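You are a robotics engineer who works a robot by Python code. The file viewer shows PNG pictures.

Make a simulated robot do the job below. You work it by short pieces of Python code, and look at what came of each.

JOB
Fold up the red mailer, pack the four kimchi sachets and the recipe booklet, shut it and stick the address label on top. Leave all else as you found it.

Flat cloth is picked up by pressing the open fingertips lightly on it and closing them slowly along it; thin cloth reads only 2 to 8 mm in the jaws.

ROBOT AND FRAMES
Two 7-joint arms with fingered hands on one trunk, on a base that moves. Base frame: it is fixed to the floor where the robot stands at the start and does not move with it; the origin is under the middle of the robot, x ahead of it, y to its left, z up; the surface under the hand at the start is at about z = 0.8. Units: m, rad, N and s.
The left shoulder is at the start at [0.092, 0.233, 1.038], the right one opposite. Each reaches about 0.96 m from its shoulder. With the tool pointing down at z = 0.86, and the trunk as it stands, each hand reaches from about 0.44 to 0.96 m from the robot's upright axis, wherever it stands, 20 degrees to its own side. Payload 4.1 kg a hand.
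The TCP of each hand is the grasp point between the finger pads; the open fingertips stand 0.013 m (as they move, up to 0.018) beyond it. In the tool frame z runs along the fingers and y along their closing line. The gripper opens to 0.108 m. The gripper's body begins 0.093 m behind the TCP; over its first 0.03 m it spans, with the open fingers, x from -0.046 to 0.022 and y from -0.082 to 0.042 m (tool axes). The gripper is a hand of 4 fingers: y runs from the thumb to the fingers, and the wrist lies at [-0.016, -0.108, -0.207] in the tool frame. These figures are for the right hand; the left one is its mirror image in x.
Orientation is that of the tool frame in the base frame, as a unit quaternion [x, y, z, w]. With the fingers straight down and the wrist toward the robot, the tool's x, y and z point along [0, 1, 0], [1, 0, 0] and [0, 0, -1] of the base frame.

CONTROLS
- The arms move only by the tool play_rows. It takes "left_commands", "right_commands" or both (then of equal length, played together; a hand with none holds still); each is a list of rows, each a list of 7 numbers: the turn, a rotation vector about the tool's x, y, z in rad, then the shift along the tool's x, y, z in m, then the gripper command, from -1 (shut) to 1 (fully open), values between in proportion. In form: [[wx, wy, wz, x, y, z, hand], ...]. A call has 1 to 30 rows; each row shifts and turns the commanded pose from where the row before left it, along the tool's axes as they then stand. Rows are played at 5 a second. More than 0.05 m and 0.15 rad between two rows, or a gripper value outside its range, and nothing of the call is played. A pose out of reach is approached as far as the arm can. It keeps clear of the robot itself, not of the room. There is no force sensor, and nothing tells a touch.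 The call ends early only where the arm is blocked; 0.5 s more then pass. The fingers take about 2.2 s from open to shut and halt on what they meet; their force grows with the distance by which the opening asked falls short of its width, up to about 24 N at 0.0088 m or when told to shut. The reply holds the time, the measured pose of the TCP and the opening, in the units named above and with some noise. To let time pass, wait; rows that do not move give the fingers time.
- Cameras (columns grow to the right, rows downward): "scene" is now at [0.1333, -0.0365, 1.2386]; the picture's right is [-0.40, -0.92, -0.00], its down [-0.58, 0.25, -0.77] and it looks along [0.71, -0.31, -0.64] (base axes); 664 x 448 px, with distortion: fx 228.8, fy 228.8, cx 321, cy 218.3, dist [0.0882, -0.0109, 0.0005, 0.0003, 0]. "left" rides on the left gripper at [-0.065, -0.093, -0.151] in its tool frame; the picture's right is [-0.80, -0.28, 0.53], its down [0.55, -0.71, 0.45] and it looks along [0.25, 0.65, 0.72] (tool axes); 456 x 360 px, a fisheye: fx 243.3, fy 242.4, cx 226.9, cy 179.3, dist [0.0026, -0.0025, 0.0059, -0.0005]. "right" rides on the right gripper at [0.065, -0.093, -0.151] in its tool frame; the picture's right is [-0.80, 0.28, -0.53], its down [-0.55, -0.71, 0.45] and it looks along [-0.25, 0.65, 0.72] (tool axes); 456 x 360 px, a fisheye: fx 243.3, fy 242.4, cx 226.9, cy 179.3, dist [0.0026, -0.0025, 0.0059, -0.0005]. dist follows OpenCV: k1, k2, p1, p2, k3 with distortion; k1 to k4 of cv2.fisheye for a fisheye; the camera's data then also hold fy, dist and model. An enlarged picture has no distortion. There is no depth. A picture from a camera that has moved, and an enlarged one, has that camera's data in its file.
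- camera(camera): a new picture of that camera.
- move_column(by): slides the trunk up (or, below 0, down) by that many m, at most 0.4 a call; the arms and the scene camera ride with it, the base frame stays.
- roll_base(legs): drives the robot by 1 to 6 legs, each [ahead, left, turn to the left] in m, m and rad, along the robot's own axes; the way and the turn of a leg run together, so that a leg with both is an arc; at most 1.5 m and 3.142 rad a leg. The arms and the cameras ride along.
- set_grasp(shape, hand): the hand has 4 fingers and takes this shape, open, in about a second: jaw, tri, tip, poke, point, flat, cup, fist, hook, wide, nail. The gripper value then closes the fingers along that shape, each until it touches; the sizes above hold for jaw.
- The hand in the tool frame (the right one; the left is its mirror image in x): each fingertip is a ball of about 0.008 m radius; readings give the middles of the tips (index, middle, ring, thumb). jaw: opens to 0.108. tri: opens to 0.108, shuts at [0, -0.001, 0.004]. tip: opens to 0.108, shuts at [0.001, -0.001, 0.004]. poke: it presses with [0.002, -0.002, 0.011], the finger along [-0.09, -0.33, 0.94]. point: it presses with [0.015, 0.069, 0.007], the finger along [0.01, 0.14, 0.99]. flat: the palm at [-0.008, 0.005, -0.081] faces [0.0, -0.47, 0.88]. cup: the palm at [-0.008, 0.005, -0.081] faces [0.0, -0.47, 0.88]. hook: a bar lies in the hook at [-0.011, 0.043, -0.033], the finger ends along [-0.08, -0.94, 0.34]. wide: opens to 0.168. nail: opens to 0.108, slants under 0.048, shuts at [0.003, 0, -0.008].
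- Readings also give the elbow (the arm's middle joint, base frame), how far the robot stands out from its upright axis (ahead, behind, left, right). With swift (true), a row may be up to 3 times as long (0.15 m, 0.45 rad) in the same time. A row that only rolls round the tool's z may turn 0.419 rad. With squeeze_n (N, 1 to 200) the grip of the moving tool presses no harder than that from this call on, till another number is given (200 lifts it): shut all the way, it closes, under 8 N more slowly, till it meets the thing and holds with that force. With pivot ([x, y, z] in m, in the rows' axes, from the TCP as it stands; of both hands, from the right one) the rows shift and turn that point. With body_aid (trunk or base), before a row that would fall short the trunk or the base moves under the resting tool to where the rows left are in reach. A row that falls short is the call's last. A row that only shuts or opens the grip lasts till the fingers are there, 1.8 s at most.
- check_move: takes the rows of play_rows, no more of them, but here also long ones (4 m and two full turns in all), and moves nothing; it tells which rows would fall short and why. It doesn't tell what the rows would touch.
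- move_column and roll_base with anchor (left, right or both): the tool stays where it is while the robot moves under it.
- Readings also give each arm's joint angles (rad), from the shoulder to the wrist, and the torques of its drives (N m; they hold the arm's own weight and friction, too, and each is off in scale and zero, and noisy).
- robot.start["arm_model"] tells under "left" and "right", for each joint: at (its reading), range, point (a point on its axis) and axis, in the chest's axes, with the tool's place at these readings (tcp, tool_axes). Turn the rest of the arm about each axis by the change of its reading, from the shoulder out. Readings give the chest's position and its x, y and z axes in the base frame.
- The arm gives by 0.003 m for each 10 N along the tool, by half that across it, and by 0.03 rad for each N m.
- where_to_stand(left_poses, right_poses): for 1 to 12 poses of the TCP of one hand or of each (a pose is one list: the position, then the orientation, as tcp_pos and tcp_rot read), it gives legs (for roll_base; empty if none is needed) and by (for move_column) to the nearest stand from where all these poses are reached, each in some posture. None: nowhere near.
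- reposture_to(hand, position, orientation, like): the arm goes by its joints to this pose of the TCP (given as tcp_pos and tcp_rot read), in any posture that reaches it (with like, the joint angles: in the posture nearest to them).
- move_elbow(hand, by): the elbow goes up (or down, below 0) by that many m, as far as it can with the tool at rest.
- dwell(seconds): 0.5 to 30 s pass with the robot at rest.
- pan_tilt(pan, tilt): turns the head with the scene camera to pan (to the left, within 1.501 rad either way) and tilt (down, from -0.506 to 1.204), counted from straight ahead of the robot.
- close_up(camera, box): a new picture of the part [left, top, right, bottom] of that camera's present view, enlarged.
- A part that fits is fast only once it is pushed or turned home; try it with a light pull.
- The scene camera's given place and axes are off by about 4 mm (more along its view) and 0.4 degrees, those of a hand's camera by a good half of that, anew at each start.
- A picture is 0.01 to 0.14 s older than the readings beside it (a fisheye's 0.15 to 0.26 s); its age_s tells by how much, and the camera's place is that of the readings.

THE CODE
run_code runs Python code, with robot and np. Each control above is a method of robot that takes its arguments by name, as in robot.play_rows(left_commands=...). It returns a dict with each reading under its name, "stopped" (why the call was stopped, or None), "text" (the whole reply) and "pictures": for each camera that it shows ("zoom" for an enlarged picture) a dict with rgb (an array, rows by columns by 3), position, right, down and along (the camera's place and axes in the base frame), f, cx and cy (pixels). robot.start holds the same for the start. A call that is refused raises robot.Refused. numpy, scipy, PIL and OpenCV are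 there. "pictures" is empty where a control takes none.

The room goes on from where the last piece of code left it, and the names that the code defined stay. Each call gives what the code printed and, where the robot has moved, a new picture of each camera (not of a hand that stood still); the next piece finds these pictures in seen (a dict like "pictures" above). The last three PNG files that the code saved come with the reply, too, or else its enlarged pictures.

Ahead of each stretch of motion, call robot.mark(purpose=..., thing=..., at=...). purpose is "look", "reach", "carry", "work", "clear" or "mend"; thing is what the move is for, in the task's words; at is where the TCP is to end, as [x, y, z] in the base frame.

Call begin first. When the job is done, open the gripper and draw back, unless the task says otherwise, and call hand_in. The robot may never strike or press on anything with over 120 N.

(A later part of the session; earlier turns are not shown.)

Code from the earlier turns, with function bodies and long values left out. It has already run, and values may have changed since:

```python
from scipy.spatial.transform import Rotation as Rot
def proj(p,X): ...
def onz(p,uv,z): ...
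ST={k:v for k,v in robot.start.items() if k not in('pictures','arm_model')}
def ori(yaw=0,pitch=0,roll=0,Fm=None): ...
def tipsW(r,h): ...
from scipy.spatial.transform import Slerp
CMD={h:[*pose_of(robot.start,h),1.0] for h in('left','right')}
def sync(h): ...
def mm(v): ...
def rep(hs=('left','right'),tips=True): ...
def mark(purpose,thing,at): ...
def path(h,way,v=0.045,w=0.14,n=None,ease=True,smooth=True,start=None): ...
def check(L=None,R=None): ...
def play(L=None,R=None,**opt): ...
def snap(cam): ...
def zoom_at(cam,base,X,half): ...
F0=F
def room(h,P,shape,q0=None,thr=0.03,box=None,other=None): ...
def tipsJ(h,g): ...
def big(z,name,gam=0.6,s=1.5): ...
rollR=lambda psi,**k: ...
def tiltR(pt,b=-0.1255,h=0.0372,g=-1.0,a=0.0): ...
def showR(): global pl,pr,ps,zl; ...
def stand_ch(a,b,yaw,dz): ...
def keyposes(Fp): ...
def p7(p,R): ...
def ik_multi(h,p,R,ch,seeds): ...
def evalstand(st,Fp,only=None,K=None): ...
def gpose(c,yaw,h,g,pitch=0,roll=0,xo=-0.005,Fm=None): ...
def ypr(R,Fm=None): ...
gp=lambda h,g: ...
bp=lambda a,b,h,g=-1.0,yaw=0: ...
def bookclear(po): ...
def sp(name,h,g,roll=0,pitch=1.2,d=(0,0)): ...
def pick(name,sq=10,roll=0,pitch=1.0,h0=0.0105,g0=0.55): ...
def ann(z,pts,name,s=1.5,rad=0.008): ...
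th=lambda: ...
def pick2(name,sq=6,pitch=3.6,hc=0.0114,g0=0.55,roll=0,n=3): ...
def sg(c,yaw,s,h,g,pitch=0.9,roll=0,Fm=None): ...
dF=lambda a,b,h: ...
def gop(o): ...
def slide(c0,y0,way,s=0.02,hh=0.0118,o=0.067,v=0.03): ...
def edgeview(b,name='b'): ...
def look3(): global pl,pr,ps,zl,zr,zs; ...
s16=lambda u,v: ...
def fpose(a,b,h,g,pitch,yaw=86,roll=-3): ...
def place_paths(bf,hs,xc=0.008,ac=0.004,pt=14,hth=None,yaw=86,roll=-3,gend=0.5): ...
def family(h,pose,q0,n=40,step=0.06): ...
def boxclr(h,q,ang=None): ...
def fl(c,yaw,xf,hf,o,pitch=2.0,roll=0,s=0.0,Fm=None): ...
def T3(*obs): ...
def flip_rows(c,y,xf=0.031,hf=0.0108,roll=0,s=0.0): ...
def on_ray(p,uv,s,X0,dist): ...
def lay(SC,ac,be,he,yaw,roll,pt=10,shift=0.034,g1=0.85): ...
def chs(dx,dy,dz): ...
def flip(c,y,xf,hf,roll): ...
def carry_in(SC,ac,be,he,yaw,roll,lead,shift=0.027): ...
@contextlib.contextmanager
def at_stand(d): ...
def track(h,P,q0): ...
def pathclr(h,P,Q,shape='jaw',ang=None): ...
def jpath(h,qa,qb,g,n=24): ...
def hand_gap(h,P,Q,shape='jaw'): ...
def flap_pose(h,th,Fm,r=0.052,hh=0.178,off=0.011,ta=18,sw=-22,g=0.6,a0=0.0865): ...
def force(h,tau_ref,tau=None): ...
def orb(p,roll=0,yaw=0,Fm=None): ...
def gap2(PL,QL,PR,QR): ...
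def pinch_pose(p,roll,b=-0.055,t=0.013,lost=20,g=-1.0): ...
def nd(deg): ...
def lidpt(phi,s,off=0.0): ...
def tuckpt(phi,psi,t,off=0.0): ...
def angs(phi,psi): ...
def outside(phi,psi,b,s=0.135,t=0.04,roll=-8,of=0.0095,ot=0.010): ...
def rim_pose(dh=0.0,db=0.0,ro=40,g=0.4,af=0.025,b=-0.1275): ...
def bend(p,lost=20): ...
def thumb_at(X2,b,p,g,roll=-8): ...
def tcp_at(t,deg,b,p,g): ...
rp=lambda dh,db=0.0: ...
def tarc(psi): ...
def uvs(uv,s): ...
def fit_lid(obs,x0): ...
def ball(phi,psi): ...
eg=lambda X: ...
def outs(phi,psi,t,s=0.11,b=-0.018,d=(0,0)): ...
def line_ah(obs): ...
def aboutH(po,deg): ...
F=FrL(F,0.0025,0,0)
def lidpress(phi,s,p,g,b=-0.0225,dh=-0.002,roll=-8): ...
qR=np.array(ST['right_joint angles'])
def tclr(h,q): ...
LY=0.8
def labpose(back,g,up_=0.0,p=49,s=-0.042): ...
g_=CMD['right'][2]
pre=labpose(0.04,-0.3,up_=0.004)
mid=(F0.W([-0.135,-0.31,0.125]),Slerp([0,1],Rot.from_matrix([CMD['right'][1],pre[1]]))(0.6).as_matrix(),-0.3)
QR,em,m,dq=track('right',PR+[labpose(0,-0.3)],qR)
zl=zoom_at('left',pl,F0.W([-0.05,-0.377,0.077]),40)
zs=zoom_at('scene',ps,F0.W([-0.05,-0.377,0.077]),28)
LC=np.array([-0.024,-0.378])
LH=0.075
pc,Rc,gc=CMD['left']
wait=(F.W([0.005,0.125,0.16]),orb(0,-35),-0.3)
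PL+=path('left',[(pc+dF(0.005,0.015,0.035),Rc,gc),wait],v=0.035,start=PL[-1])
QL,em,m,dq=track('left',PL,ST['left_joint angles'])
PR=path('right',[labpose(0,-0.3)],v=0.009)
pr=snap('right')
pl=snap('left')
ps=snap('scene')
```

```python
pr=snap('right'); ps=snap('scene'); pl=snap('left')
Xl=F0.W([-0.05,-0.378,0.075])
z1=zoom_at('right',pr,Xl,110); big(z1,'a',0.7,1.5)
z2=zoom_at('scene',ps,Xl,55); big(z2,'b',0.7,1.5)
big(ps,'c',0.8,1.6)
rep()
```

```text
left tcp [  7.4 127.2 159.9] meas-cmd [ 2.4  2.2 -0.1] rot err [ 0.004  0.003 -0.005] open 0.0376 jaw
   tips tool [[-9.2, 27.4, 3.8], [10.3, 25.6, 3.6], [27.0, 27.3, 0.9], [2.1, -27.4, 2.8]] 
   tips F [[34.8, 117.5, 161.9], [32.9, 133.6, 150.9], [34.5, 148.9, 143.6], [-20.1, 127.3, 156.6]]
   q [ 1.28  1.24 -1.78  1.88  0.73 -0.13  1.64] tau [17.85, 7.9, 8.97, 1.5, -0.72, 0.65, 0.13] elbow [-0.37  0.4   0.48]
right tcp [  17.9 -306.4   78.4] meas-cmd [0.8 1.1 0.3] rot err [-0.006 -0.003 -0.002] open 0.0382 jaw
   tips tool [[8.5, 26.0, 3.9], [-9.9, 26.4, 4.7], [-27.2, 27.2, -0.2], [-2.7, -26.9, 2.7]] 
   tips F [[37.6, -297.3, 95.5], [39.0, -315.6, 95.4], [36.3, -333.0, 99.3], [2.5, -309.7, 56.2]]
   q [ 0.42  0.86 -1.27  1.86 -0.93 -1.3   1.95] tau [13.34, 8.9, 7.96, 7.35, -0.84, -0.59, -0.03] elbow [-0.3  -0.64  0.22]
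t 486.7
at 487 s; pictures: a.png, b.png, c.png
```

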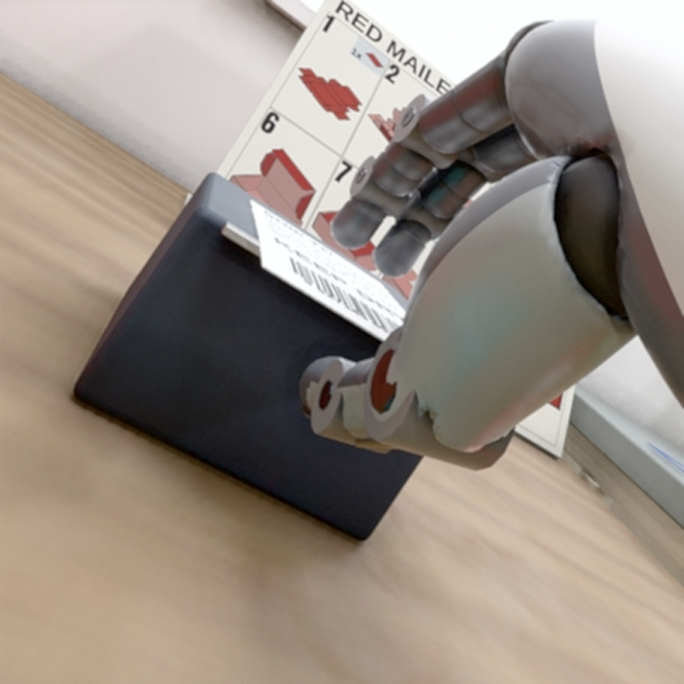

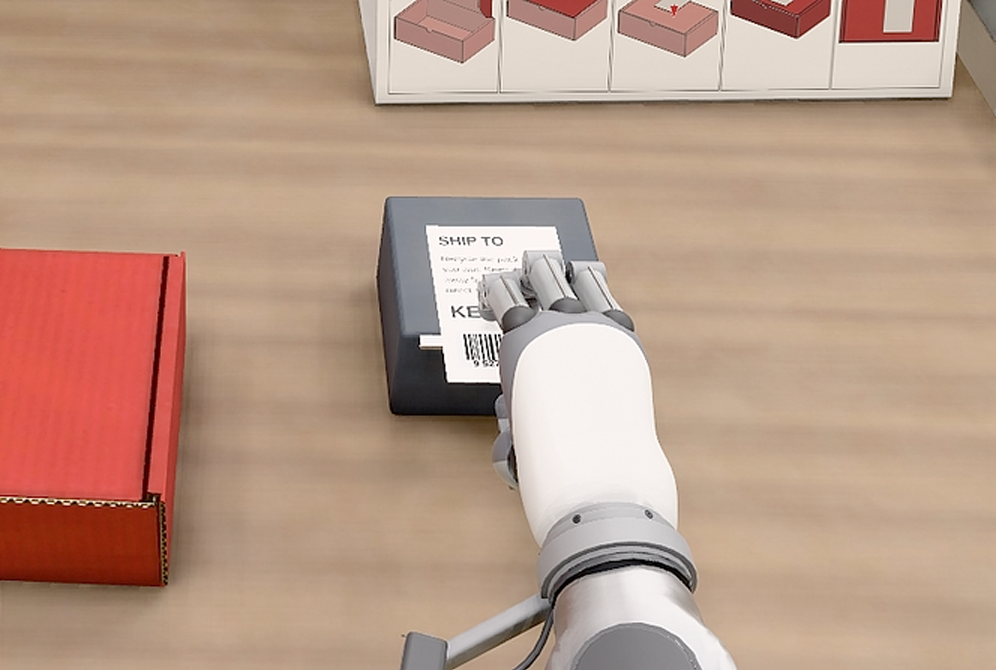

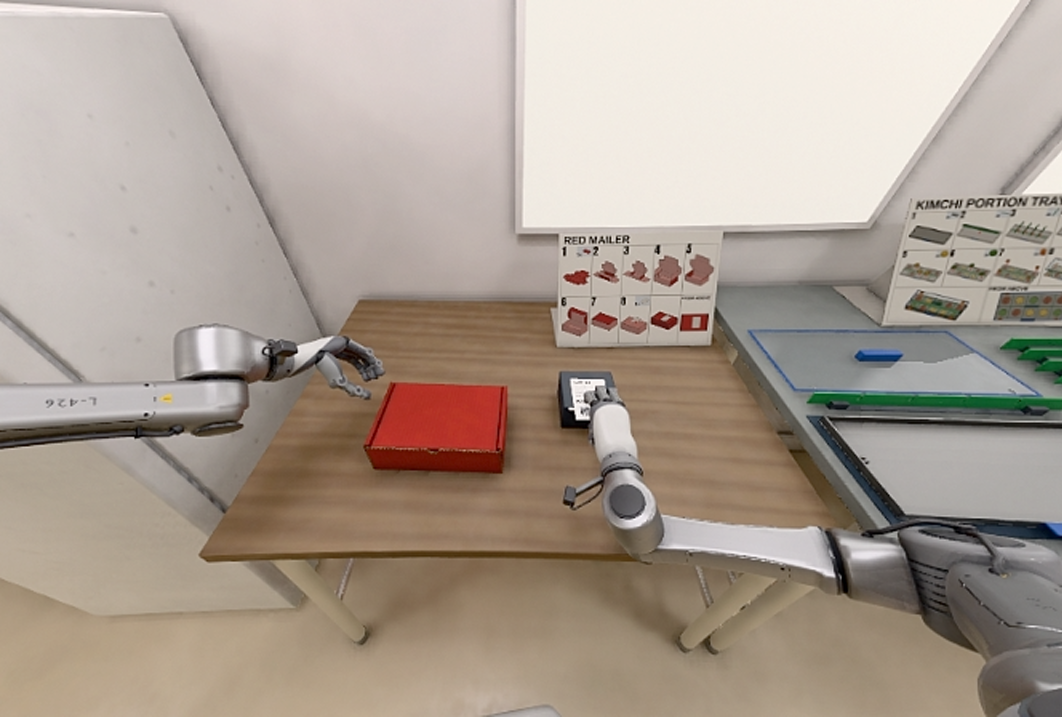

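```python
mark('reach','address label',CMD['right'][0])
tau0=np.array(ST['right_joint torques'])
p,R,g=CMD['right']
r=play(R=[(p,R,-1.0)],squeeze_n=10)
print(r['text'][:300])
rep(('right',))
pr=snap('right'); ps=snap('scene')
z1=zoom_at('right',pr,Xl,90); big(z1,'a',0.7,1.5)
z2=zoom_at('scene',ps,Xl,45); big(z2,'b',0.7,1.5)
print(mm(F0.L(tipsW(ST,'right'))))
print(force('right',tau0))
```

```text
t: 488.8
left_tcp_pos: [0.6204, 0.0013, 0.9618]
left_tcp_rot: [0.726, 0.62, -0.23, 0.192]
left_opening: 0.0376
left_shape: jaw
left_fingertips: [[-0.0092, 0.0274, 0.0038], [0.0103, 0.0256, 0.0036], [0.027, 0.0273, 0.0009], [0.0021, -0.0274, 0.0028]]
left_joint angles: [1.276, 1.241, -1.782, 1.883, 0
right tcp [  17.4 -306.4   80.2] meas-cmd [0.3 1.1 2.1] rot err [-0.009 -0.002 -0.003] open 0.0024 jaw
   tips tool [[9.3, 5.6, 4.9], [-8.8, 7.2, 4.9], [-27.0, 3.4, 0.4], [0.7, -12.2, 2.6]] 
   tips F [[24.5, -296.9, 81.2], [26.1, -314.9, 82.5], [20.8, -333.3, 82.6], [11.5, -305.9, 69.2]]
   q [ 0.42  0.87 -1.27  1.87 -0.94 -1.31  1.95] tau [9.97, 8.97, 6.23, 5.7, 0.47, -0.05, -0.09] elbow [-0.3  -0.64  0.22]
t 488.8
[[ -60.4 -365.1   81.2]
 [ -59.1 -383.2   82.5]
 [ -64.8 -401.4   82.6]
 [ -73.6 -373.9   69.2]]
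[-0.  -0.9 -5.8]
at 489 s; pictures: scene, right, a.png, b.png
```

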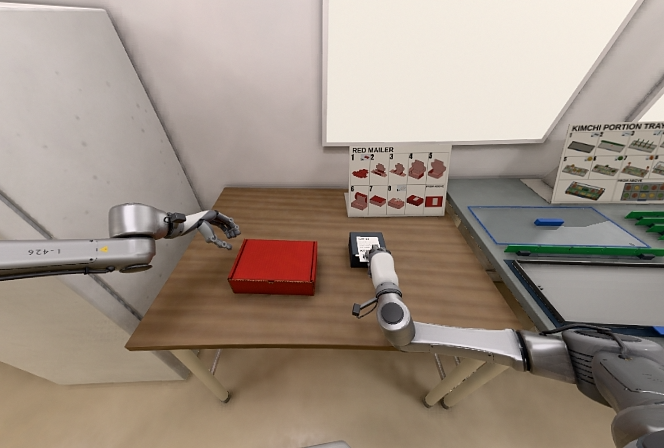

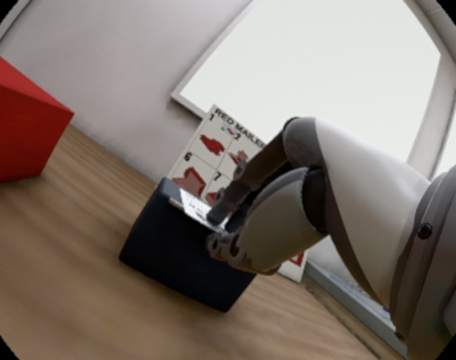

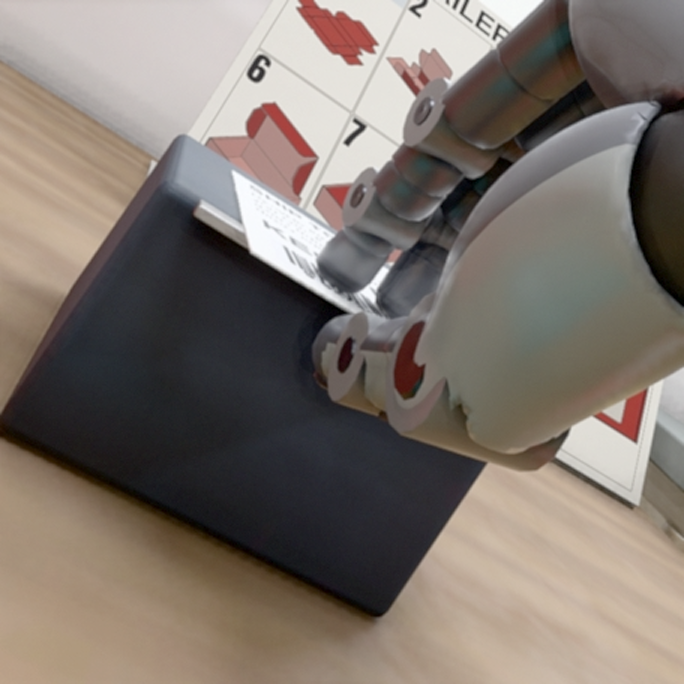

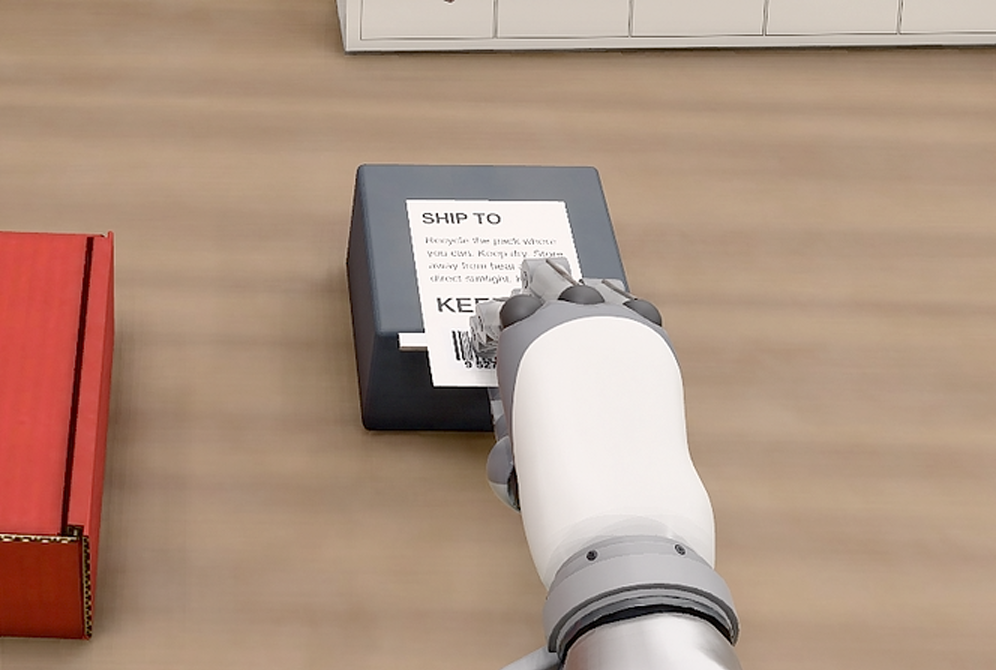

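```python
tgt=labpose(0,-1.0,up_=0.016,s=-0.050)
mark('work','address label',tgt[0])
P=path('right',[tgt],v=0.005)
print(len(P))
r=play(R=P)
rep(('right',))
pr=snap('right'); ps=snap('scene')
z1=zoom_at('right',pr,Xl,100); big(z1,'a',0.7,1.5)
z2=zoom_at('scene',ps,Xl,45); big(z2,'b',0.7,1.5)
print(mm(F0.L(tipsW(ST,'right'))))
print(force('right',tau0))
```

```text
5
right tcp [   9.8 -306.2   93.5] meas-cmd [ 0.7  1.6 -0.6] rot err [-0.004 -0.001 -0.003] open 0.0007 jaw
   tips tool [[7.6, 2.2, 3.7], [-9.9, 3.1, 2.6], [-27.4, 3.1, -0.2], [1.3, -9.6, 1.4]] 
   tips F [[13.8, -298.5, 92.7], [14.1, -316.0, 94.2], [12.5, -333.5, 96.1], [4.5, -305.1, 85.3]]
   q [ 0.41  0.88 -1.26  1.93 -0.92 -1.32  1.91] tau [12.54, 8.33, 7.88, 7.08, -0.79, -0.4, -0.02] elbow [-0.3  -0.64  0.22]
t 490.3
[[ -71.2 -366.5   92.7]
 [ -71.1 -384.    94.2]
 [ -73.  -401.5   96.1]
 [ -80.5 -373.    85.3]]
[ 0.1  0.5 -1.2]
at 490 s; pictures: scene, right, a.png, b.png
```

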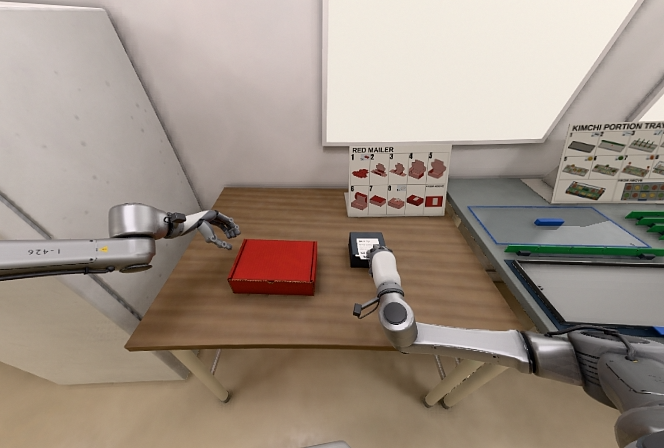

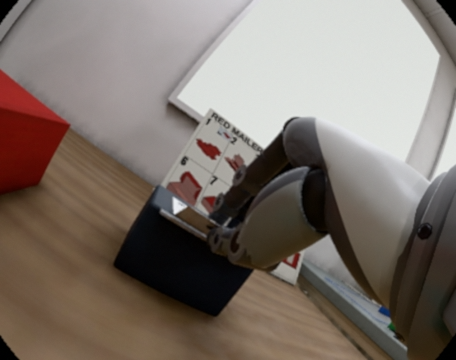

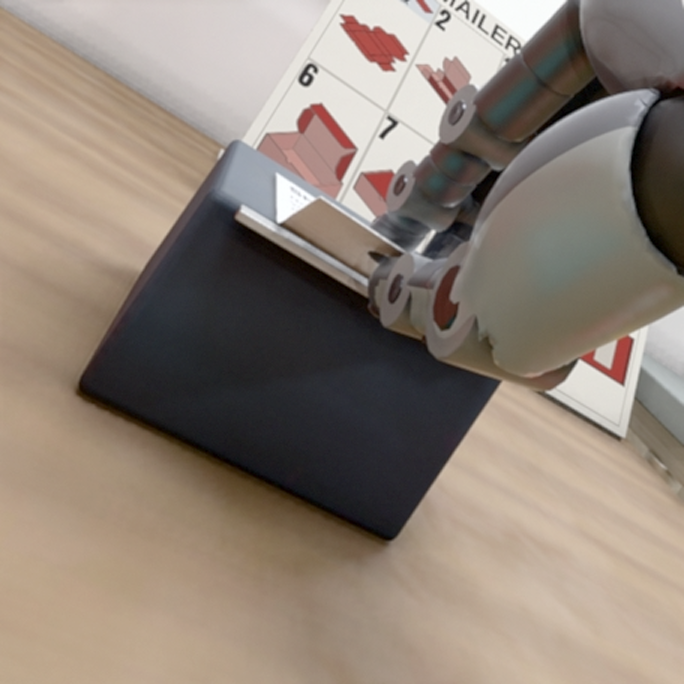

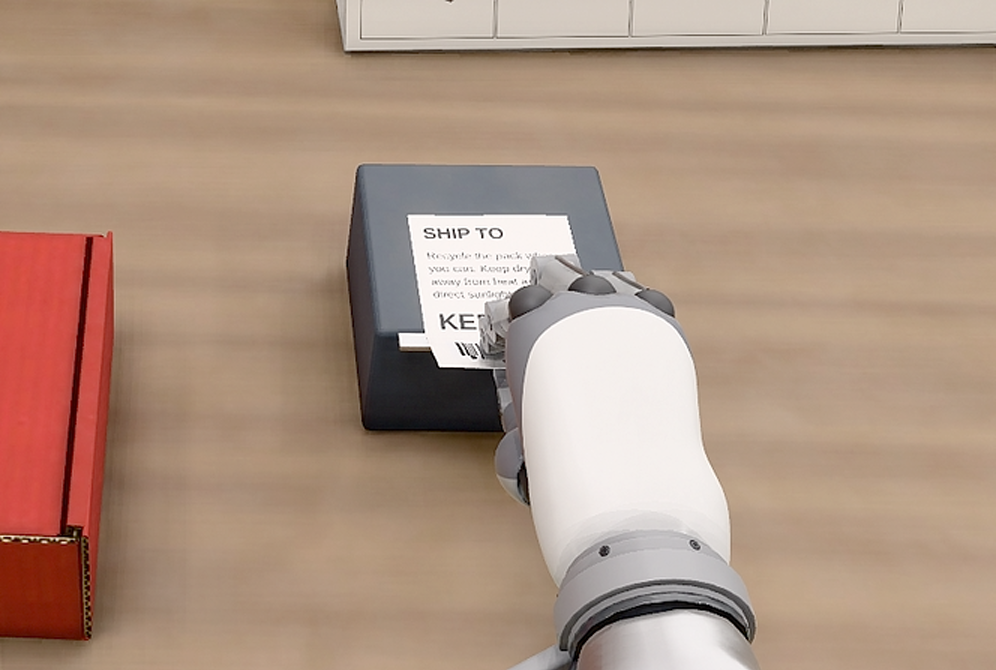

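```python
def rpose(a,b,h,p,g=-1.0,yaw=0,Fm=None):
    Fm=Fm or F
    R=ori(yaw,p,0,Fm); return (Fm.W([a,b,h])-R@np.array([0,-0.0035,0.0025]),R,g)
q0=np.array(ST['right_joint angles'])
for p in (50,60,70,80):
    P=path('right',[rpose(-0.075,-0.37,0.19,(49+p)/2,Fm=F0),rpose(-0.03,-0.02,0.2,p),rpose(-0.047,-0.02,0.105,p)],v=0.03)
    Q,err,mg,dq=track('right',P,q0)
    print(p,len(P),np.round(Q[-1],2),np.round(np.max(err),4),np.round(np.min(mg),2),np.round(np.max(dq),2),tclr('right',Q[-1]))
```

```text
50 18 [ 0.65  0.15 -1.42  1.55 -0.86 -1.69  1.69] 0.0002 0.26 0.11 (0.056, 'drum')
60 18 [ 0.61  0.14 -1.43  1.44 -1.06 -1.66  1.76] 0.0002 0.32 0.11 (0.021, 'drum')
70 18 [ 0.59  0.12 -1.43  1.3  -1.25 -1.65  1.86] 0.0002 0.36 0.11 (-0.012, 'drum')
80 18 [ 0.58  0.09 -1.42  1.14 -1.42 -1.67  1.97] 0.0 0.33 0.11 (-0.034, 'drum')
at 490 s; pictures: none, as the robot has not moved
```

```python
tgt=rpose(-0.07,-0.365,0.195,57,Fm=F0,yaw=0)
mark('carry','address label',tgt[0])
P=path('right',[rpose(-0.078,-0.375,0.13,52,Fm=F0,yaw=0.5),tgt],v=0.016)
print(len(P)); Q,err,mg,dq=track('right',P,ST['right_joint angles']); print(err,mg,dq)
r=play(R=P)
rep(('right',))
pr=snap('right'); ps=snap('scene')
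Xl=F0.W([-0.04,-0.365,0.16])
z1=zoom_at('right',pr,Xl,130); big(z1,'a',0.7,1.5)
z2=zoom_at('scene',ps,Xl,55); big(z2,'b',0.7,1.5)
pl=snap('left'); z3=zoom_at('left',pl,Xl,60)
if z3 is not None: big(z3,'c',0.7,1.3)
print(mm(F0.L(tipsW(ST,'right'))))
```

```text
8
4.7409849547060365e-05 0.4272186287573505 0.03054275561207387
right tcp [  14.2 -295.9  198.3] meas-cmd [-0.5  1.1 -1. ] rot err [-0.005  0.001 -0.005] open 0.0000 jaw
   tips tool [[7.6, 2.2, 3.7], [-11.0, 2.1, 3.8], [-26.8, -1.1, -0.3], [1.3, -9.2, 3.0]] 
   tips F [[18.3, -288.2, 198.1], [18.7, -306.8, 198.1], [13.9, -322.7, 197.6], [11.7, -294.7, 188.9]]
   q [ 0.48  0.91 -1.21  2.09 -0.92 -1.43  1.77] tau [13.81, 8.7, 8.44, 7.62, -0.91, -0.46, -0.07] elbow [-0.28 -0.64  0.24]
t 492.4
[[ -66.4 -356.3  198.1]
 [ -66.3 -374.9  198.1]
 [ -71.5 -390.7  197.6]
 [ -73.2 -362.7  188.9]]
at 492 s; pictures: scene, right, a.png, b.png, c.png
```

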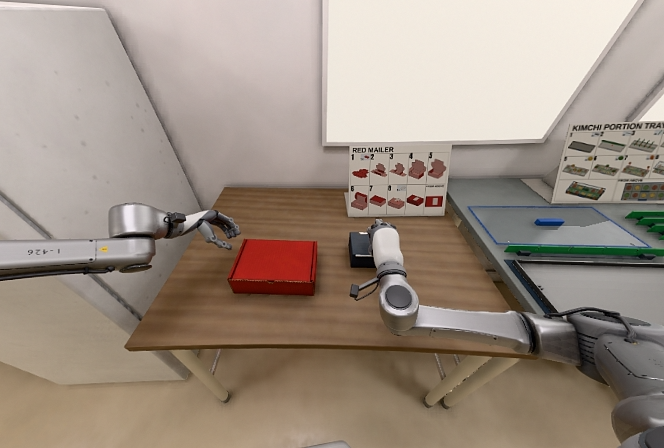

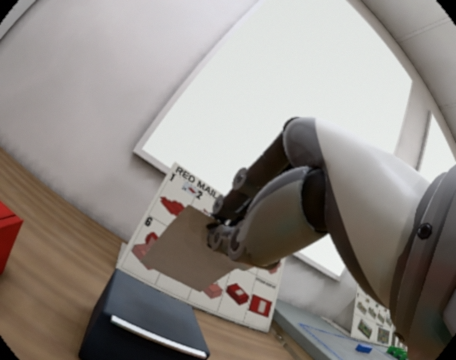

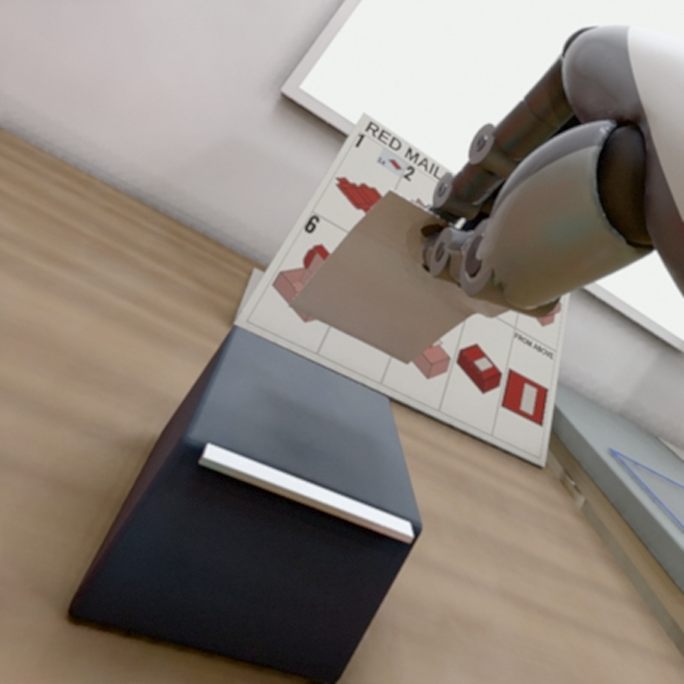

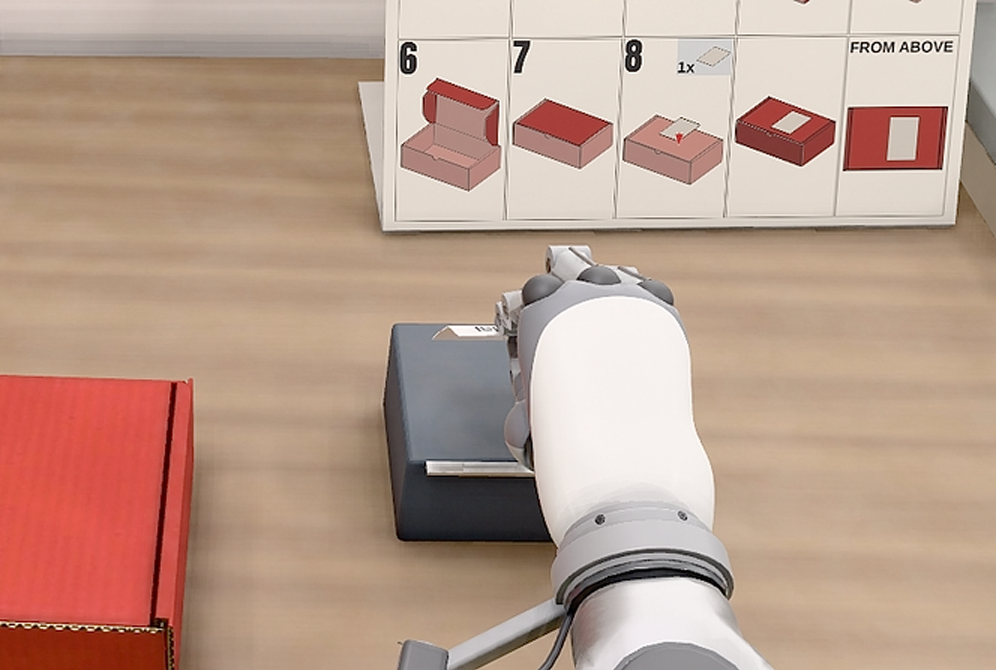

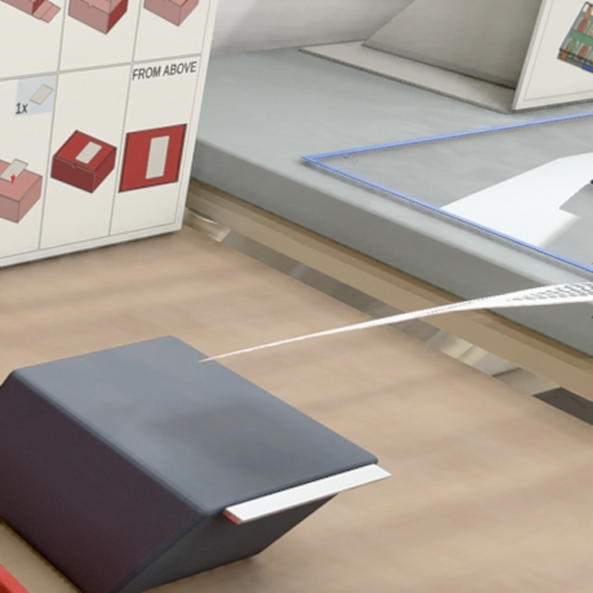

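```python
z1=zoom_at('right',pr,F0.W([-0.035,-0.36,0.165]),60); big(z1,'a',0.7,1.5)
z2=zoom_at('scene',ps,F0.W([-0.06,-0.35,0.18]),20); big(z2,'b',0.7,1.5)
z3=zoom_at('left',pl,F0.W([-0.045,-0.36,0.17]),55); big(z3,'c',0.7,1.5)
print(z1['rgb'].shape,z2['rgb'].shape,z3['rgb'].shape)
```

```text
(456, 456, 3) (447, 664, 3) (456, 456, 3)
at 492 s; pictures: a.png, b.png, c.png
```

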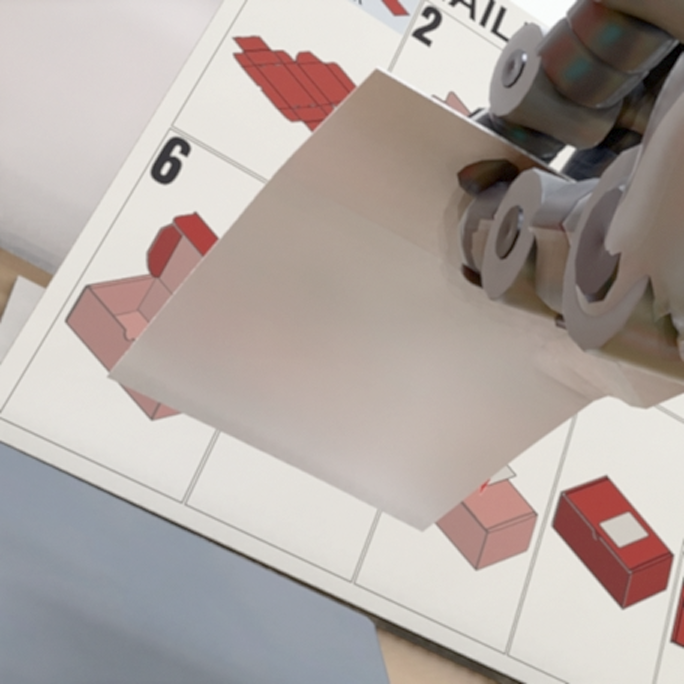

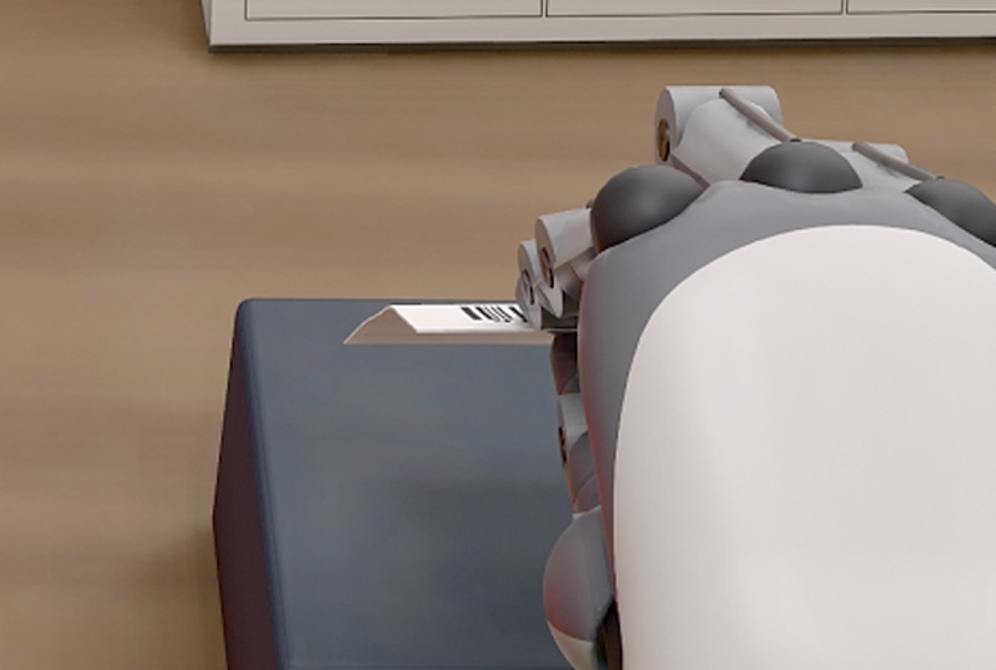

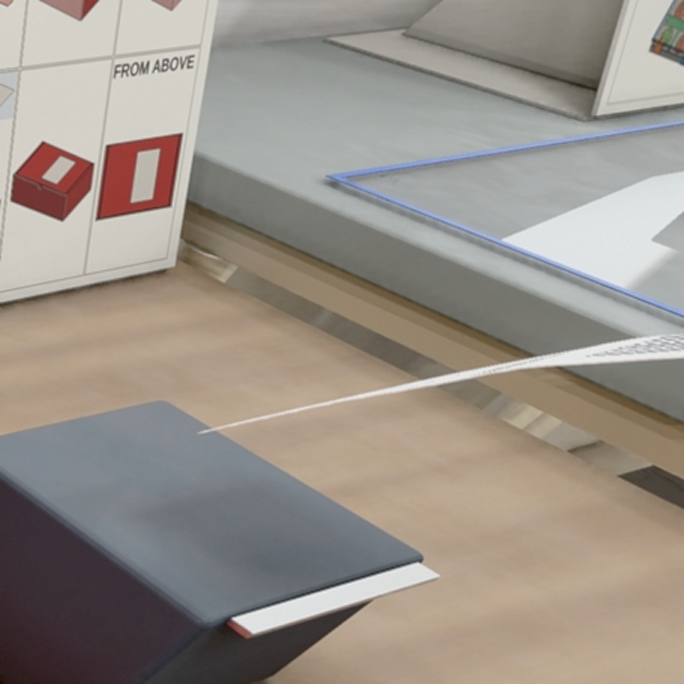

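```python
A=T3((z1,(108,377),1.5),(z2,(343,343),1.5),(z3,(197,433),1.5)); print(A)
Bn=T3((z1,(377,69),1.5),(z2,(415,331),1.5)); print(Bn)
def getp(r): return r[0] if isinstance(r,tuple) else r
A=getp(A); Bn=getp(Bn); print('far-left',mm(F0.L(A)),'near-left',mm(F0.L(Bn)),np.linalg.norm(A-Bn))
for X in on_ray(z1,(424,531),1.5,A,0.076): print('far-right',mm(F0.L(X)))
Cc=getp(T3((z1,(424,531),1.5),(z3,(260,421),1.5))); print(mm(F0.L(Cc)))
print('left cam',mm(F0.L(pl['position'])),'right cam',mm(F0.L(pr['position'])))
print(mm(F0.L(tipsW(ST,'right'))))
```

```text
(array([ 0.6359, -0.3952,  0.9208]), [0.0003, 0.0006, 0.0009])
(array([ 0.5604, -0.3823,  1.0019]), [0.0, 0.0])
far-left [  -0.7 -330.9  120.3] near-left [ -77.2 -329.   201.4] 0.11151054922051433
far-right [ -51.2 -384.6  138.8]
far-right [  -0.3 -406.9  122.1]
[  16.  -411.3  107.6]
left cam [-162.8   93.6  319.7] right cam [-247.8 -298.3  203.3]
[[ -66.4 -356.3  198.1]
 [ -66.3 -374.9  198.1]
 [ -71.5 -390.7  197.6]
 [ -73.2 -362.7  188.9]]
at 492 s; pictures: none, as the robot has not moved
```

```python
for g in (-0.3,-0.6,-0.8,0.0): print(g,mm(tipsJ('left',g)).tolist())
def lpress(a,b,h,yaw,p,g=-0.3,roll=0):
    R=ori(yaw,p,roll); return (F.W([a,b,h])-R@tipsJ('left',g)[:2].mean(0),R,g)
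qL=np.array(ST['left_joint angles']); qR=np.array(ST['right_joint angles'])
hov=rpose(-0.0105,-0.0165,0.170,57); low=rpose(-0.043,-0.0165,0.099,57)
PR=path('right',[rpose(0.0,-0.17,0.2,57),hov,rpose(-0.0105,-0.0165,0.154,57),rpose(-0.030,-0.0165,0.128,57),low],v=0.03)
QR,err,mg,dq=track('right',PR,qR); print(np.round(QR[-1],2),err,mg,dq,tclr('right',QR[-1]),pathclr('right',PR,QR))
for yaw in (-90,-75,-60,-45):
  for p in (0,15,30):
    rd=lpress(0.04,0.06,0.125,yaw,p); pr_=lpress(0.035,-0.02,0.0885,yaw,p)
    PL=path('left',[rd,pr_],v=0.03)
    QL,err,mg,dq=track('left',PL,qL)
    tp=F.L(pr_[0]+tipsJ('left',-0.3)@pr_[1].T)
    print(yaw,p,np.round(QL[-1],2),'%.4f %.2f %.2f'%(err,mg,dq),gap2(PL[-1:],QL[-1:],PR[-1:],QR[-1:]),'tip h',mm(tp[:,2]))
```

```text
-0.3 [[-9.0, 26.6, 4.0], [10.0, 26.9, 4.0], [28.0, 26.9, 0.0], [1.8, -27.2, 2.6]]
-0.6 [[-9.0, 18.6, 4.0], [10.0, 18.8, 4.0], [28.0, 18.8, 0.0], [0.6, -19.4, 2.8]]
-0.8 [[-9.0, 13.3, 4.0], [10.0, 13.4, 4.0], [28.0, 13.4, 0.0], [-0.2, -14.2, 2.9]]
0.0 [[-9.0, 34.5, 4.0], [10.0, 35.0, 4.0], [28.0, 35.0, 0.0], [3.0, -35.0, 2.5]]
[ 0.62  0.13 -1.42  1.44 -1.01 -1.64  1.75] 0.00019311545618101773 0.363468188545492 0.09176650103764361 (0.024, 'drum') (0.007, 'thumbtip', 'lid', 13)
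-90 0 [ 1.66  0.58 -2.44  1.23  0.28  0.74  1.05] 0.0002 0.08 0.19 (0.044, 'index', 'midtip', 0) tip h [88.5 88.5 92.5 89.8]
-90 15 [ 1.46  0.66 -2.24  1.13  0.29  0.9   0.94] 0.0002 0.29 0.15 (0.045, 'index', 'midtip', 0) tip h [88.5 88.5 92.4 75.8]
-90 30 [ 1.27  0.64 -2.05  0.95  0.32  1.11  0.86] 0.0002 0.48 0.14 (0.045, 'index', 'indextip', 0) tip h [88.4 88.6 92.1 62.7]
-75 0 [ 1.68  0.66 -2.4   1.43  0.37  0.46  1.13] 0.0002 0.09 0.17 (0.046, 'index', 'midtip', 0) tip h [88.5 88.5 92.5 89.8]
-75 15 [ 1.44  0.79 -2.13  1.4   0.34  0.54  0.97] 0.0000 0.37 0.12 (0.045, 'index', 'midtip', 0) tip h [88.5 88.5 92.4 75.8]
-75 30 [ 1.19  0.81 -1.86  1.29  0.32  0.7   0.85] 0.0000 0.65 0.12 (0.044, 'index', 'midtip', 0) tip h [88.4 88.6 92.1 62.7]
-60 0 [ 1.66  0.73 -2.32  1.61  0.47  0.16  1.18] 0.0000 0.14 0.15 (0.038, 'thumb', 'indextip', 0) tip h [88.5 88.5 92.5 89.8]
-60 15 [ 1.32  0.89 -1.93  1.61  0.36  0.16  1.01] 0.0000 0.52 0.08 (0.038, 'thumb', 'indextip', 0) tip h [88.5 88.5 92.4 75.8]
-60 30 [ 0.99  0.9  -1.57  1.54  0.27  0.29  0.87] 0.0000 0.66 0.08 (0.04, 'thumb', 'indextip', 0) tip h [88.4 88.6 92.1 62.7]
-45 0 [ 1.58  0.8  -2.16  1.75  0.53 -0.17  1.25] 0.0000 0.26 0.13 (0.023, 'thumb', 'indextip', 0) tip h [88.5 88.5 92.5 89.8]
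-45 15 [ 1.15  0.93 -1.7   1.76  0.24 -0.2   1.16] 0.0002 0.65 0.08 (0.022, 'thumb', 'indextip', 0) tip h [88.5 88.5 92.4 75.8]
-45 30 [ 0.75  0.88 -1.28  1.69  0.01 -0.07  1.05] 0.0000 0.65 0.11 (0.022, 'thumb', 'indextip', 0) tip h [88.4 88.6 92.1 62.7]
at 492 s; pictures: none, as the robot has not moved
```

```python
g_=CMD['left'][2]; sync('left'); CMD['left'][2]=g_
hov=rpose(-0.0105,-0.0165,0.170,57)
PR=path('right',[rpose(0.002,-0.15,0.2,57),rpose(-0.009,-0.04,0.185,57),hov],v=0.027)
rd=lpress(0.045,0.065,0.125,-70,0)
PL=path('left',[rd],n=len(PR))
QR,err,mg,dq=track('right',PR,qR); print(len(PR),np.round(QR[-1],2),err,mg,dq)
QL,err,mg,dq=track('left',PL,qL); print(len(PL),np.round(QL[-1],2),err,mg,dq)
print(gap2(PL,QL,PR,QR),pathclr('left',PL,QL),pathclr('right',PR,QR))
room('left',PL,'jaw'); room('right',PR,'jaw')
c=check(L=PL,R=PR)
print(np.round(QL,2))
```

```text
12 [ 0.7   0.16 -1.33  1.56 -0.93 -1.64  1.61] 3.2531981314412065e-06 0.3632911404321484 0.07968666295549176
12 [ 1.73  0.79 -2.47  1.43  0.37  0.55  1.14] 7.89693840353503e-05 0.09076190670025008 0.12965824052538122
(0.055, 'index', 'indextip', 11) (0.036, 'midtip', 'lid', 11) (0.077, 'thumbtip', 'lid', 11)
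left rows 12 ik err 0.0001 q [ 1.73  0.79 -2.47  1.43  0.37  0.55  1.14] {}
right rows 12 ik err 0.0000 q [ 0.7   0.16 -1.33  1.56 -0.93 -1.64  1.61] {}
check: every row is in reach
left fingertips at the last pose, as now bent (base frame): [[0.64, -0.069, 0.926], [0.659, -0.064, 0.926], [0.676, -0.062, 0.929], [0.641, -0.014, 0.927]]
right fingertips at the last pose, as now bent (base frame): [[0.588, -0.131, 0.973], [0.586, -0.149, 0.974], [0.578, -0.165, 0.973], [0.58, -0.137, 0.965]]
[[ 1.34  1.22 -1.87  1.85  0.76 -0.08  1.59]
 [ 1.44  1.18 -2.    1.81  0.78  0.01  1.51]
 [ 1.52  1.13 -2.12  1.77  0.76  0.1   1.46]
 [ 1.58  1.08 -2.21  1.73  0.73  0.18  1.42]
 [ 1.62  1.04 -2.28  1.68  0.68  0.26  1.39]
 [ 1.65  0.99 -2.33  1.63  0.64  0.32  1.36]
 [ 1.67  0.95 -2.37  1.59  0.59  0.38  1.33]
 [ 1.69  0.91 -2.4   1.55  0.54  0.43  1.29]
 [ 1.7   0.87 -2.43  1.51  0.49  0.47  1.25]
 [ 1.71  0.84 -2.45  1.47  0.44  0.51  1.21]
 [ 1.72  0.8  -2.47  1.44  0.39  0.54  1.16]
 [ 1.73  0.79 -2.47  1.43  0.37  0.55  1.14]]
at 492 s; pictures: scene
```

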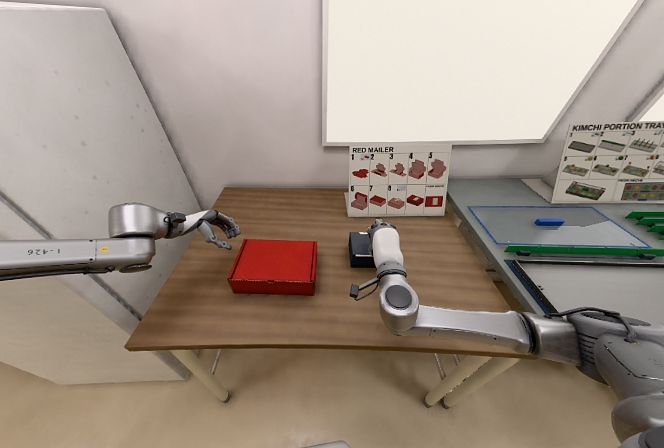

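```python
rd=lpress(0.045,0.068,0.125,-60,1)
PL=path('left',[rd],n=len(PR))
QL,err,mg,dq=track('left',PL,qL); print(np.round(QL[-1],2),err,mg,dq,gap2(PL,QL,PR,QR))
mark('carry','address label',hov[0])
r=play(L=PL,R=PR)
rep()
pr=snap('right'); ps=snap('scene'); pl=snap('left')
Xl=F.W([0.02,-0.02,0.115])
z1=zoom_at('right',pr,Xl,110); big(z1,'a',0.7,1.5)
z2=zoom_at('scene',ps,Xl,50); big(z2,'b',0.7,1.5)
z3=zoom_at('left',pl,Xl,120); big(z3,'c',0.7,1.5)
```

```text
[ 1.72  0.85 -2.42  1.55  0.44  0.36  1.17] 5.87728386213622e-05 0.1431140034030518 0.10188838190482463 (0.059, 'index', 'indextip', 11)
left tcp [ 30.7  91.2 128.7] meas-cmd [-0.5  0.3  0.2] rot err [-0.003  0.     0.005] open 0.0376 jaw
   tips tool [[-9.2, 27.4, 3.8], [10.3, 25.6, 3.6], [27.0, 27.3, 0.9], [2.1, -27.4, 2.8]] 
   tips F [[36.3, 62.8, 125.5], [52.4, 74.1, 125.6], [67.7, 80.9, 128.4], [19.0, 116.0, 125.3]]
   q [ 1.71  0.87 -2.4   1.57  0.41  0.35  1.18] tau [22.59, 4.53, 5.81, -2.35, 0.27, 0.34, 0.18] elbow [-0.25  0.29  0.56]
right tcp [ -9.5 -15.1 172.4] meas-cmd [ 1.2  1.4 -1.9] rot err [-0.006 -0.008 -0.002] open 0.0000 jaw
   tips tool [[9.0, 1.7, 3.7], [-11.0, 2.1, 3.8], [-26.8, -1.1, -0.3], [0.4, -9.1, 1.7]] 
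   tips F [[-5.4, -6.1, 171.8], [-5.2, -26.1, 172.2], [-10.5, -41.9, 171.8], [-13.0, -14.7, 163.8]]
   q [ 0.7   0.16 -1.33  1.57 -0.95 -1.64  1.6 ] tau [16.86, -3.16, 7.7, 7.76, -0.96, -0.19, -0.04] elbow [-0.24 -0.37  0.17]
t 496.0
at 496 s; pictures: scene, right, left, a.png, b.png, c.png
```

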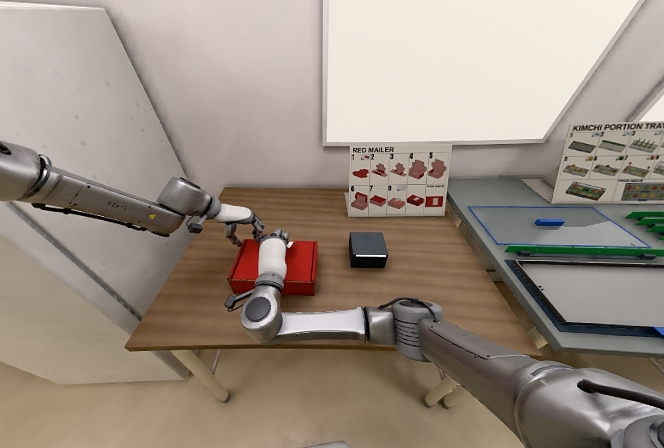

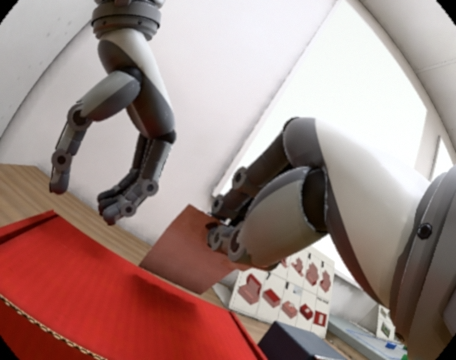

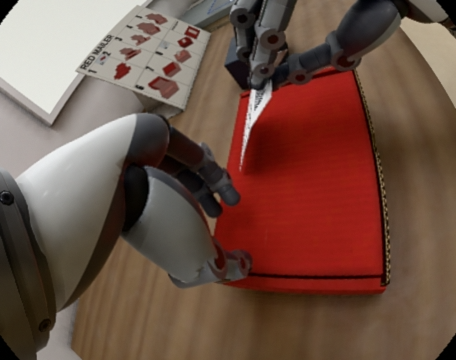

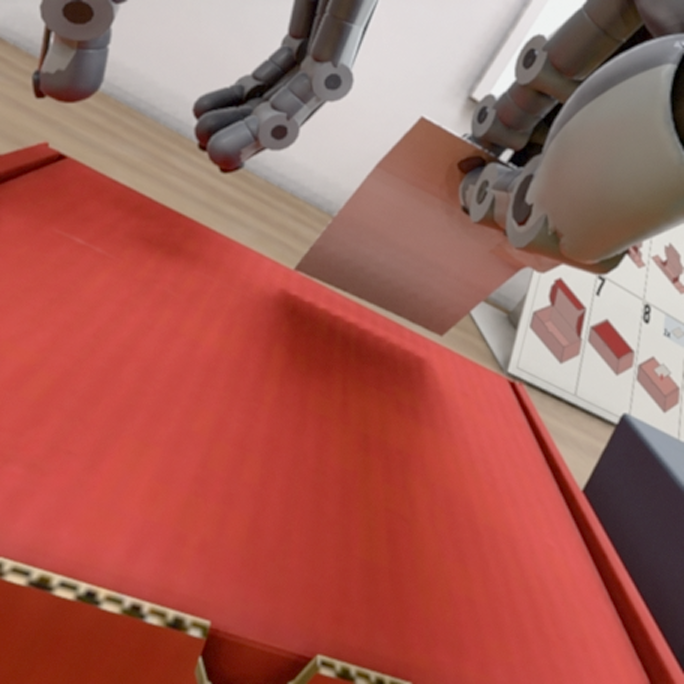

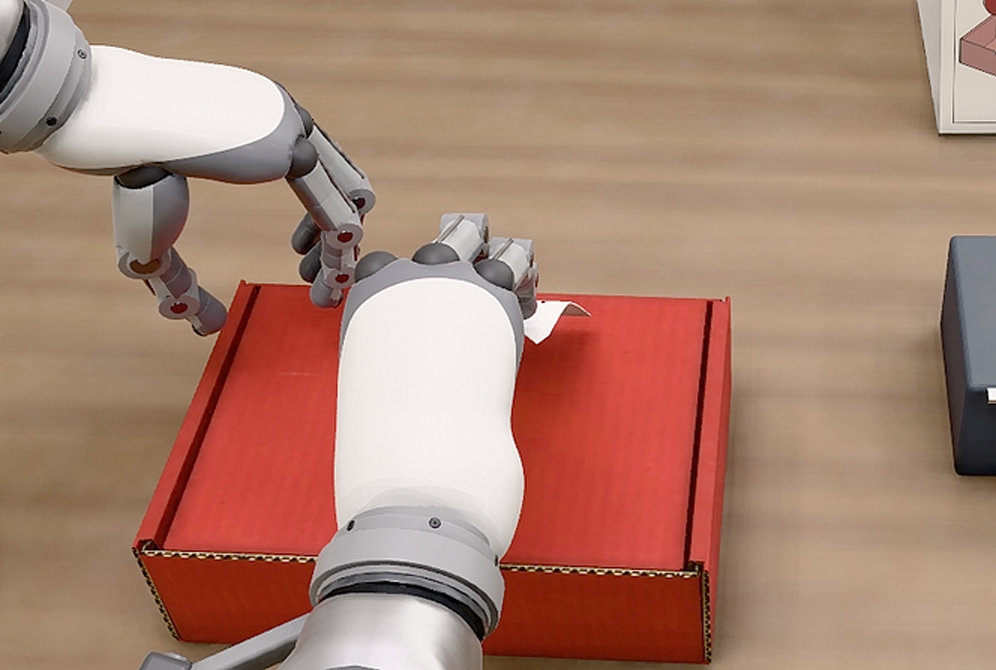

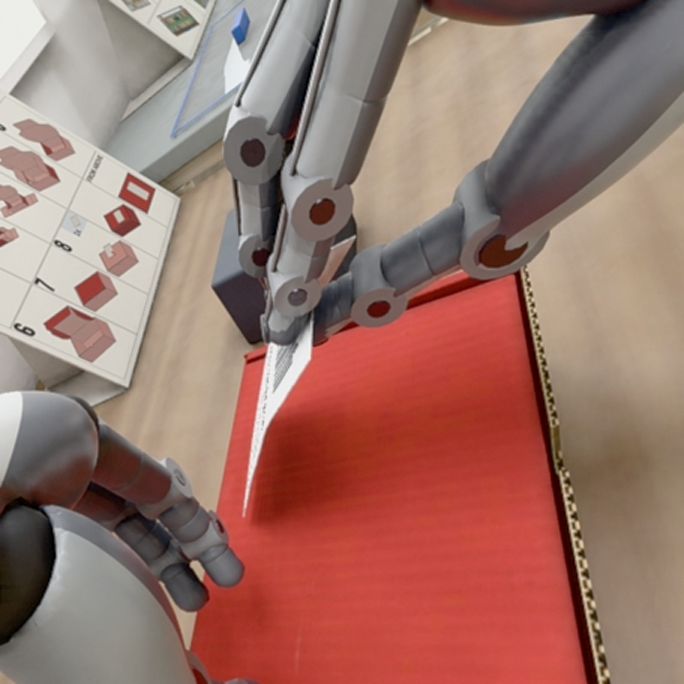

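```python
A=T3((z1,(294,269),1.5),(z3,(244,517),1.5)); print('far-left',mm(F.L(A[0])),A[1])
Bq=T3((z1,(442,335),1.5),(z2,(591,316),1.5)); print('far-right',mm(F.L(Bq[0])),Bq[1])
Cq=T3((z1,(423,117),1.5),(z3,(311,361),1.5)); print('near-left',mm(F.L(Cq[0])),Cq[1])
def oz(z,uv,h,s=1.5): return mm(F.L(onz(z,(uv[0]/s-0.5+0.5/s,uv[1]/s-0.5+0.5/s),F.W([0,0,h])[2])))
print('lid back edge scene',oz(z2,(262,284),0.0805),oz(z2,(706,298),0.0805),'front',oz(z2,(165,548),0.0805),oz(z2,(683,567),0.0805))
print('back edge left cam',oz(z3,(245,363),0.0805),oz(z3,(193,640),0.0805),'front wall',oz(z3,(520,275),0.078),oz(z3,(600,680),0.078))
print('near-right scene at h.175',oz(z2,(538,344),0.176))
```

```text
far-left [56.  15.4 90.5] [0.001, 0.001]
far-right [ 56.3 -60.5  94.8] [0.0002, 0.0002]
near-left [-18.8  18.4 175.2] [0.001, 0.001]
lid back edge scene [ 84.  118.8  80.5] [  84.9 -116.2   80.5] front [-79.  115.8  80.5] [ -78.  -117.4   80.5]
back edge left cam [  81.9 -118.3   80.5] [81.8 79.4 80.5] front wall [ -81.1 -110.1   78. ] [-81.7  93.6  78. ]
near-right scene at h.175 [-33.9 -54.8 176. ]
at 496 s; pictures: none, as the robot has not moved
```

```python
bb=-0.015
way=[rpose(0.0595-0.101*np.cos(np.radians(t)),bb,0.0815+0.101*np.sin(np.radians(t)),57) for t in (49,42,35,28,22,16,10.5)]
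PR=path('right',way,v=0.008)
PL=path('left',[lpress(0.042,0.05,0.125,-60,1),lpress(0.036,-0.030,0.108,-60,1)],n=len(PR)+2)
QR,err,mg,dq=track('right',PR,ST['right_joint angles']); print(len(PR),err,mg,dq,tclr('right',QR[-1]))
QL,err,mg,dq=track('left',PL,ST['left_joint angles']); print(len(PL),err,mg,dq)
print(gap2(PL,QL,PR,QR),pathclr('left',PL,QL),pathclr('right',PR,QR))
for i in range(len(PL)):
    j=min(i,len(PR)-1); print(i,mm(F.L(PR[j][0])),mm(F.L(PL[i][0]+PL[i][1]@tipsJ('left',-0.3)[0])))
```

```text
12 8.673093096653122e-05 0.3681697227515559 0.019862240802046793 (0.023, 'drum')
14 6.785413645614481e-05 0.1596870269505204 0.017787862941893273
(0.031, 'thumbtip', 'indextip', 13) (0.019, 'midtip', 'lid', 13) (0.008, 'thumbtip', 'lid', 11)
0 [ -8.3 -15.8 170.1] [ 35.9  59.2 125. ]
1 [ -7.  -15.  163.3] [ 34.6  51.6 125. ]
2 [-10.  -15.  157.8] [ 33.5  44.  125. ]
3 [-16.3 -15.  152.8] [ 32.7  36.4 124.8]
4 [-21.  -15.  147.1] [ 31.9  28.9 124.2]
5 [-25.2 -15.  141.1] [ 31.1  21.3 123.3]
6 [-29.  -15.  134.8] [ 30.3  13.8 122.1]
7 [-32.3 -15.  128.3] [ 29.6   6.2 120.6]
8 [-35.2 -15.  121.5] [ 29.   -1.3 118.8]
9 [-37.5 -15.  114.5] [ 28.5  -8.8 116.8]
10 [-39.3 -15.  107.4] [ 28.1 -16.3 114.5]
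11 [-40.  -15.  104.2] [ 27.8 -23.8 112. ]
12 [-40.  -15.  104.2] [ 27.7 -31.2 109.3]
13 [-40.  -15.  104.2] [ 27.7 -34.6 108. ]
at 496 s; pictures: none, as the robot has not moved
```

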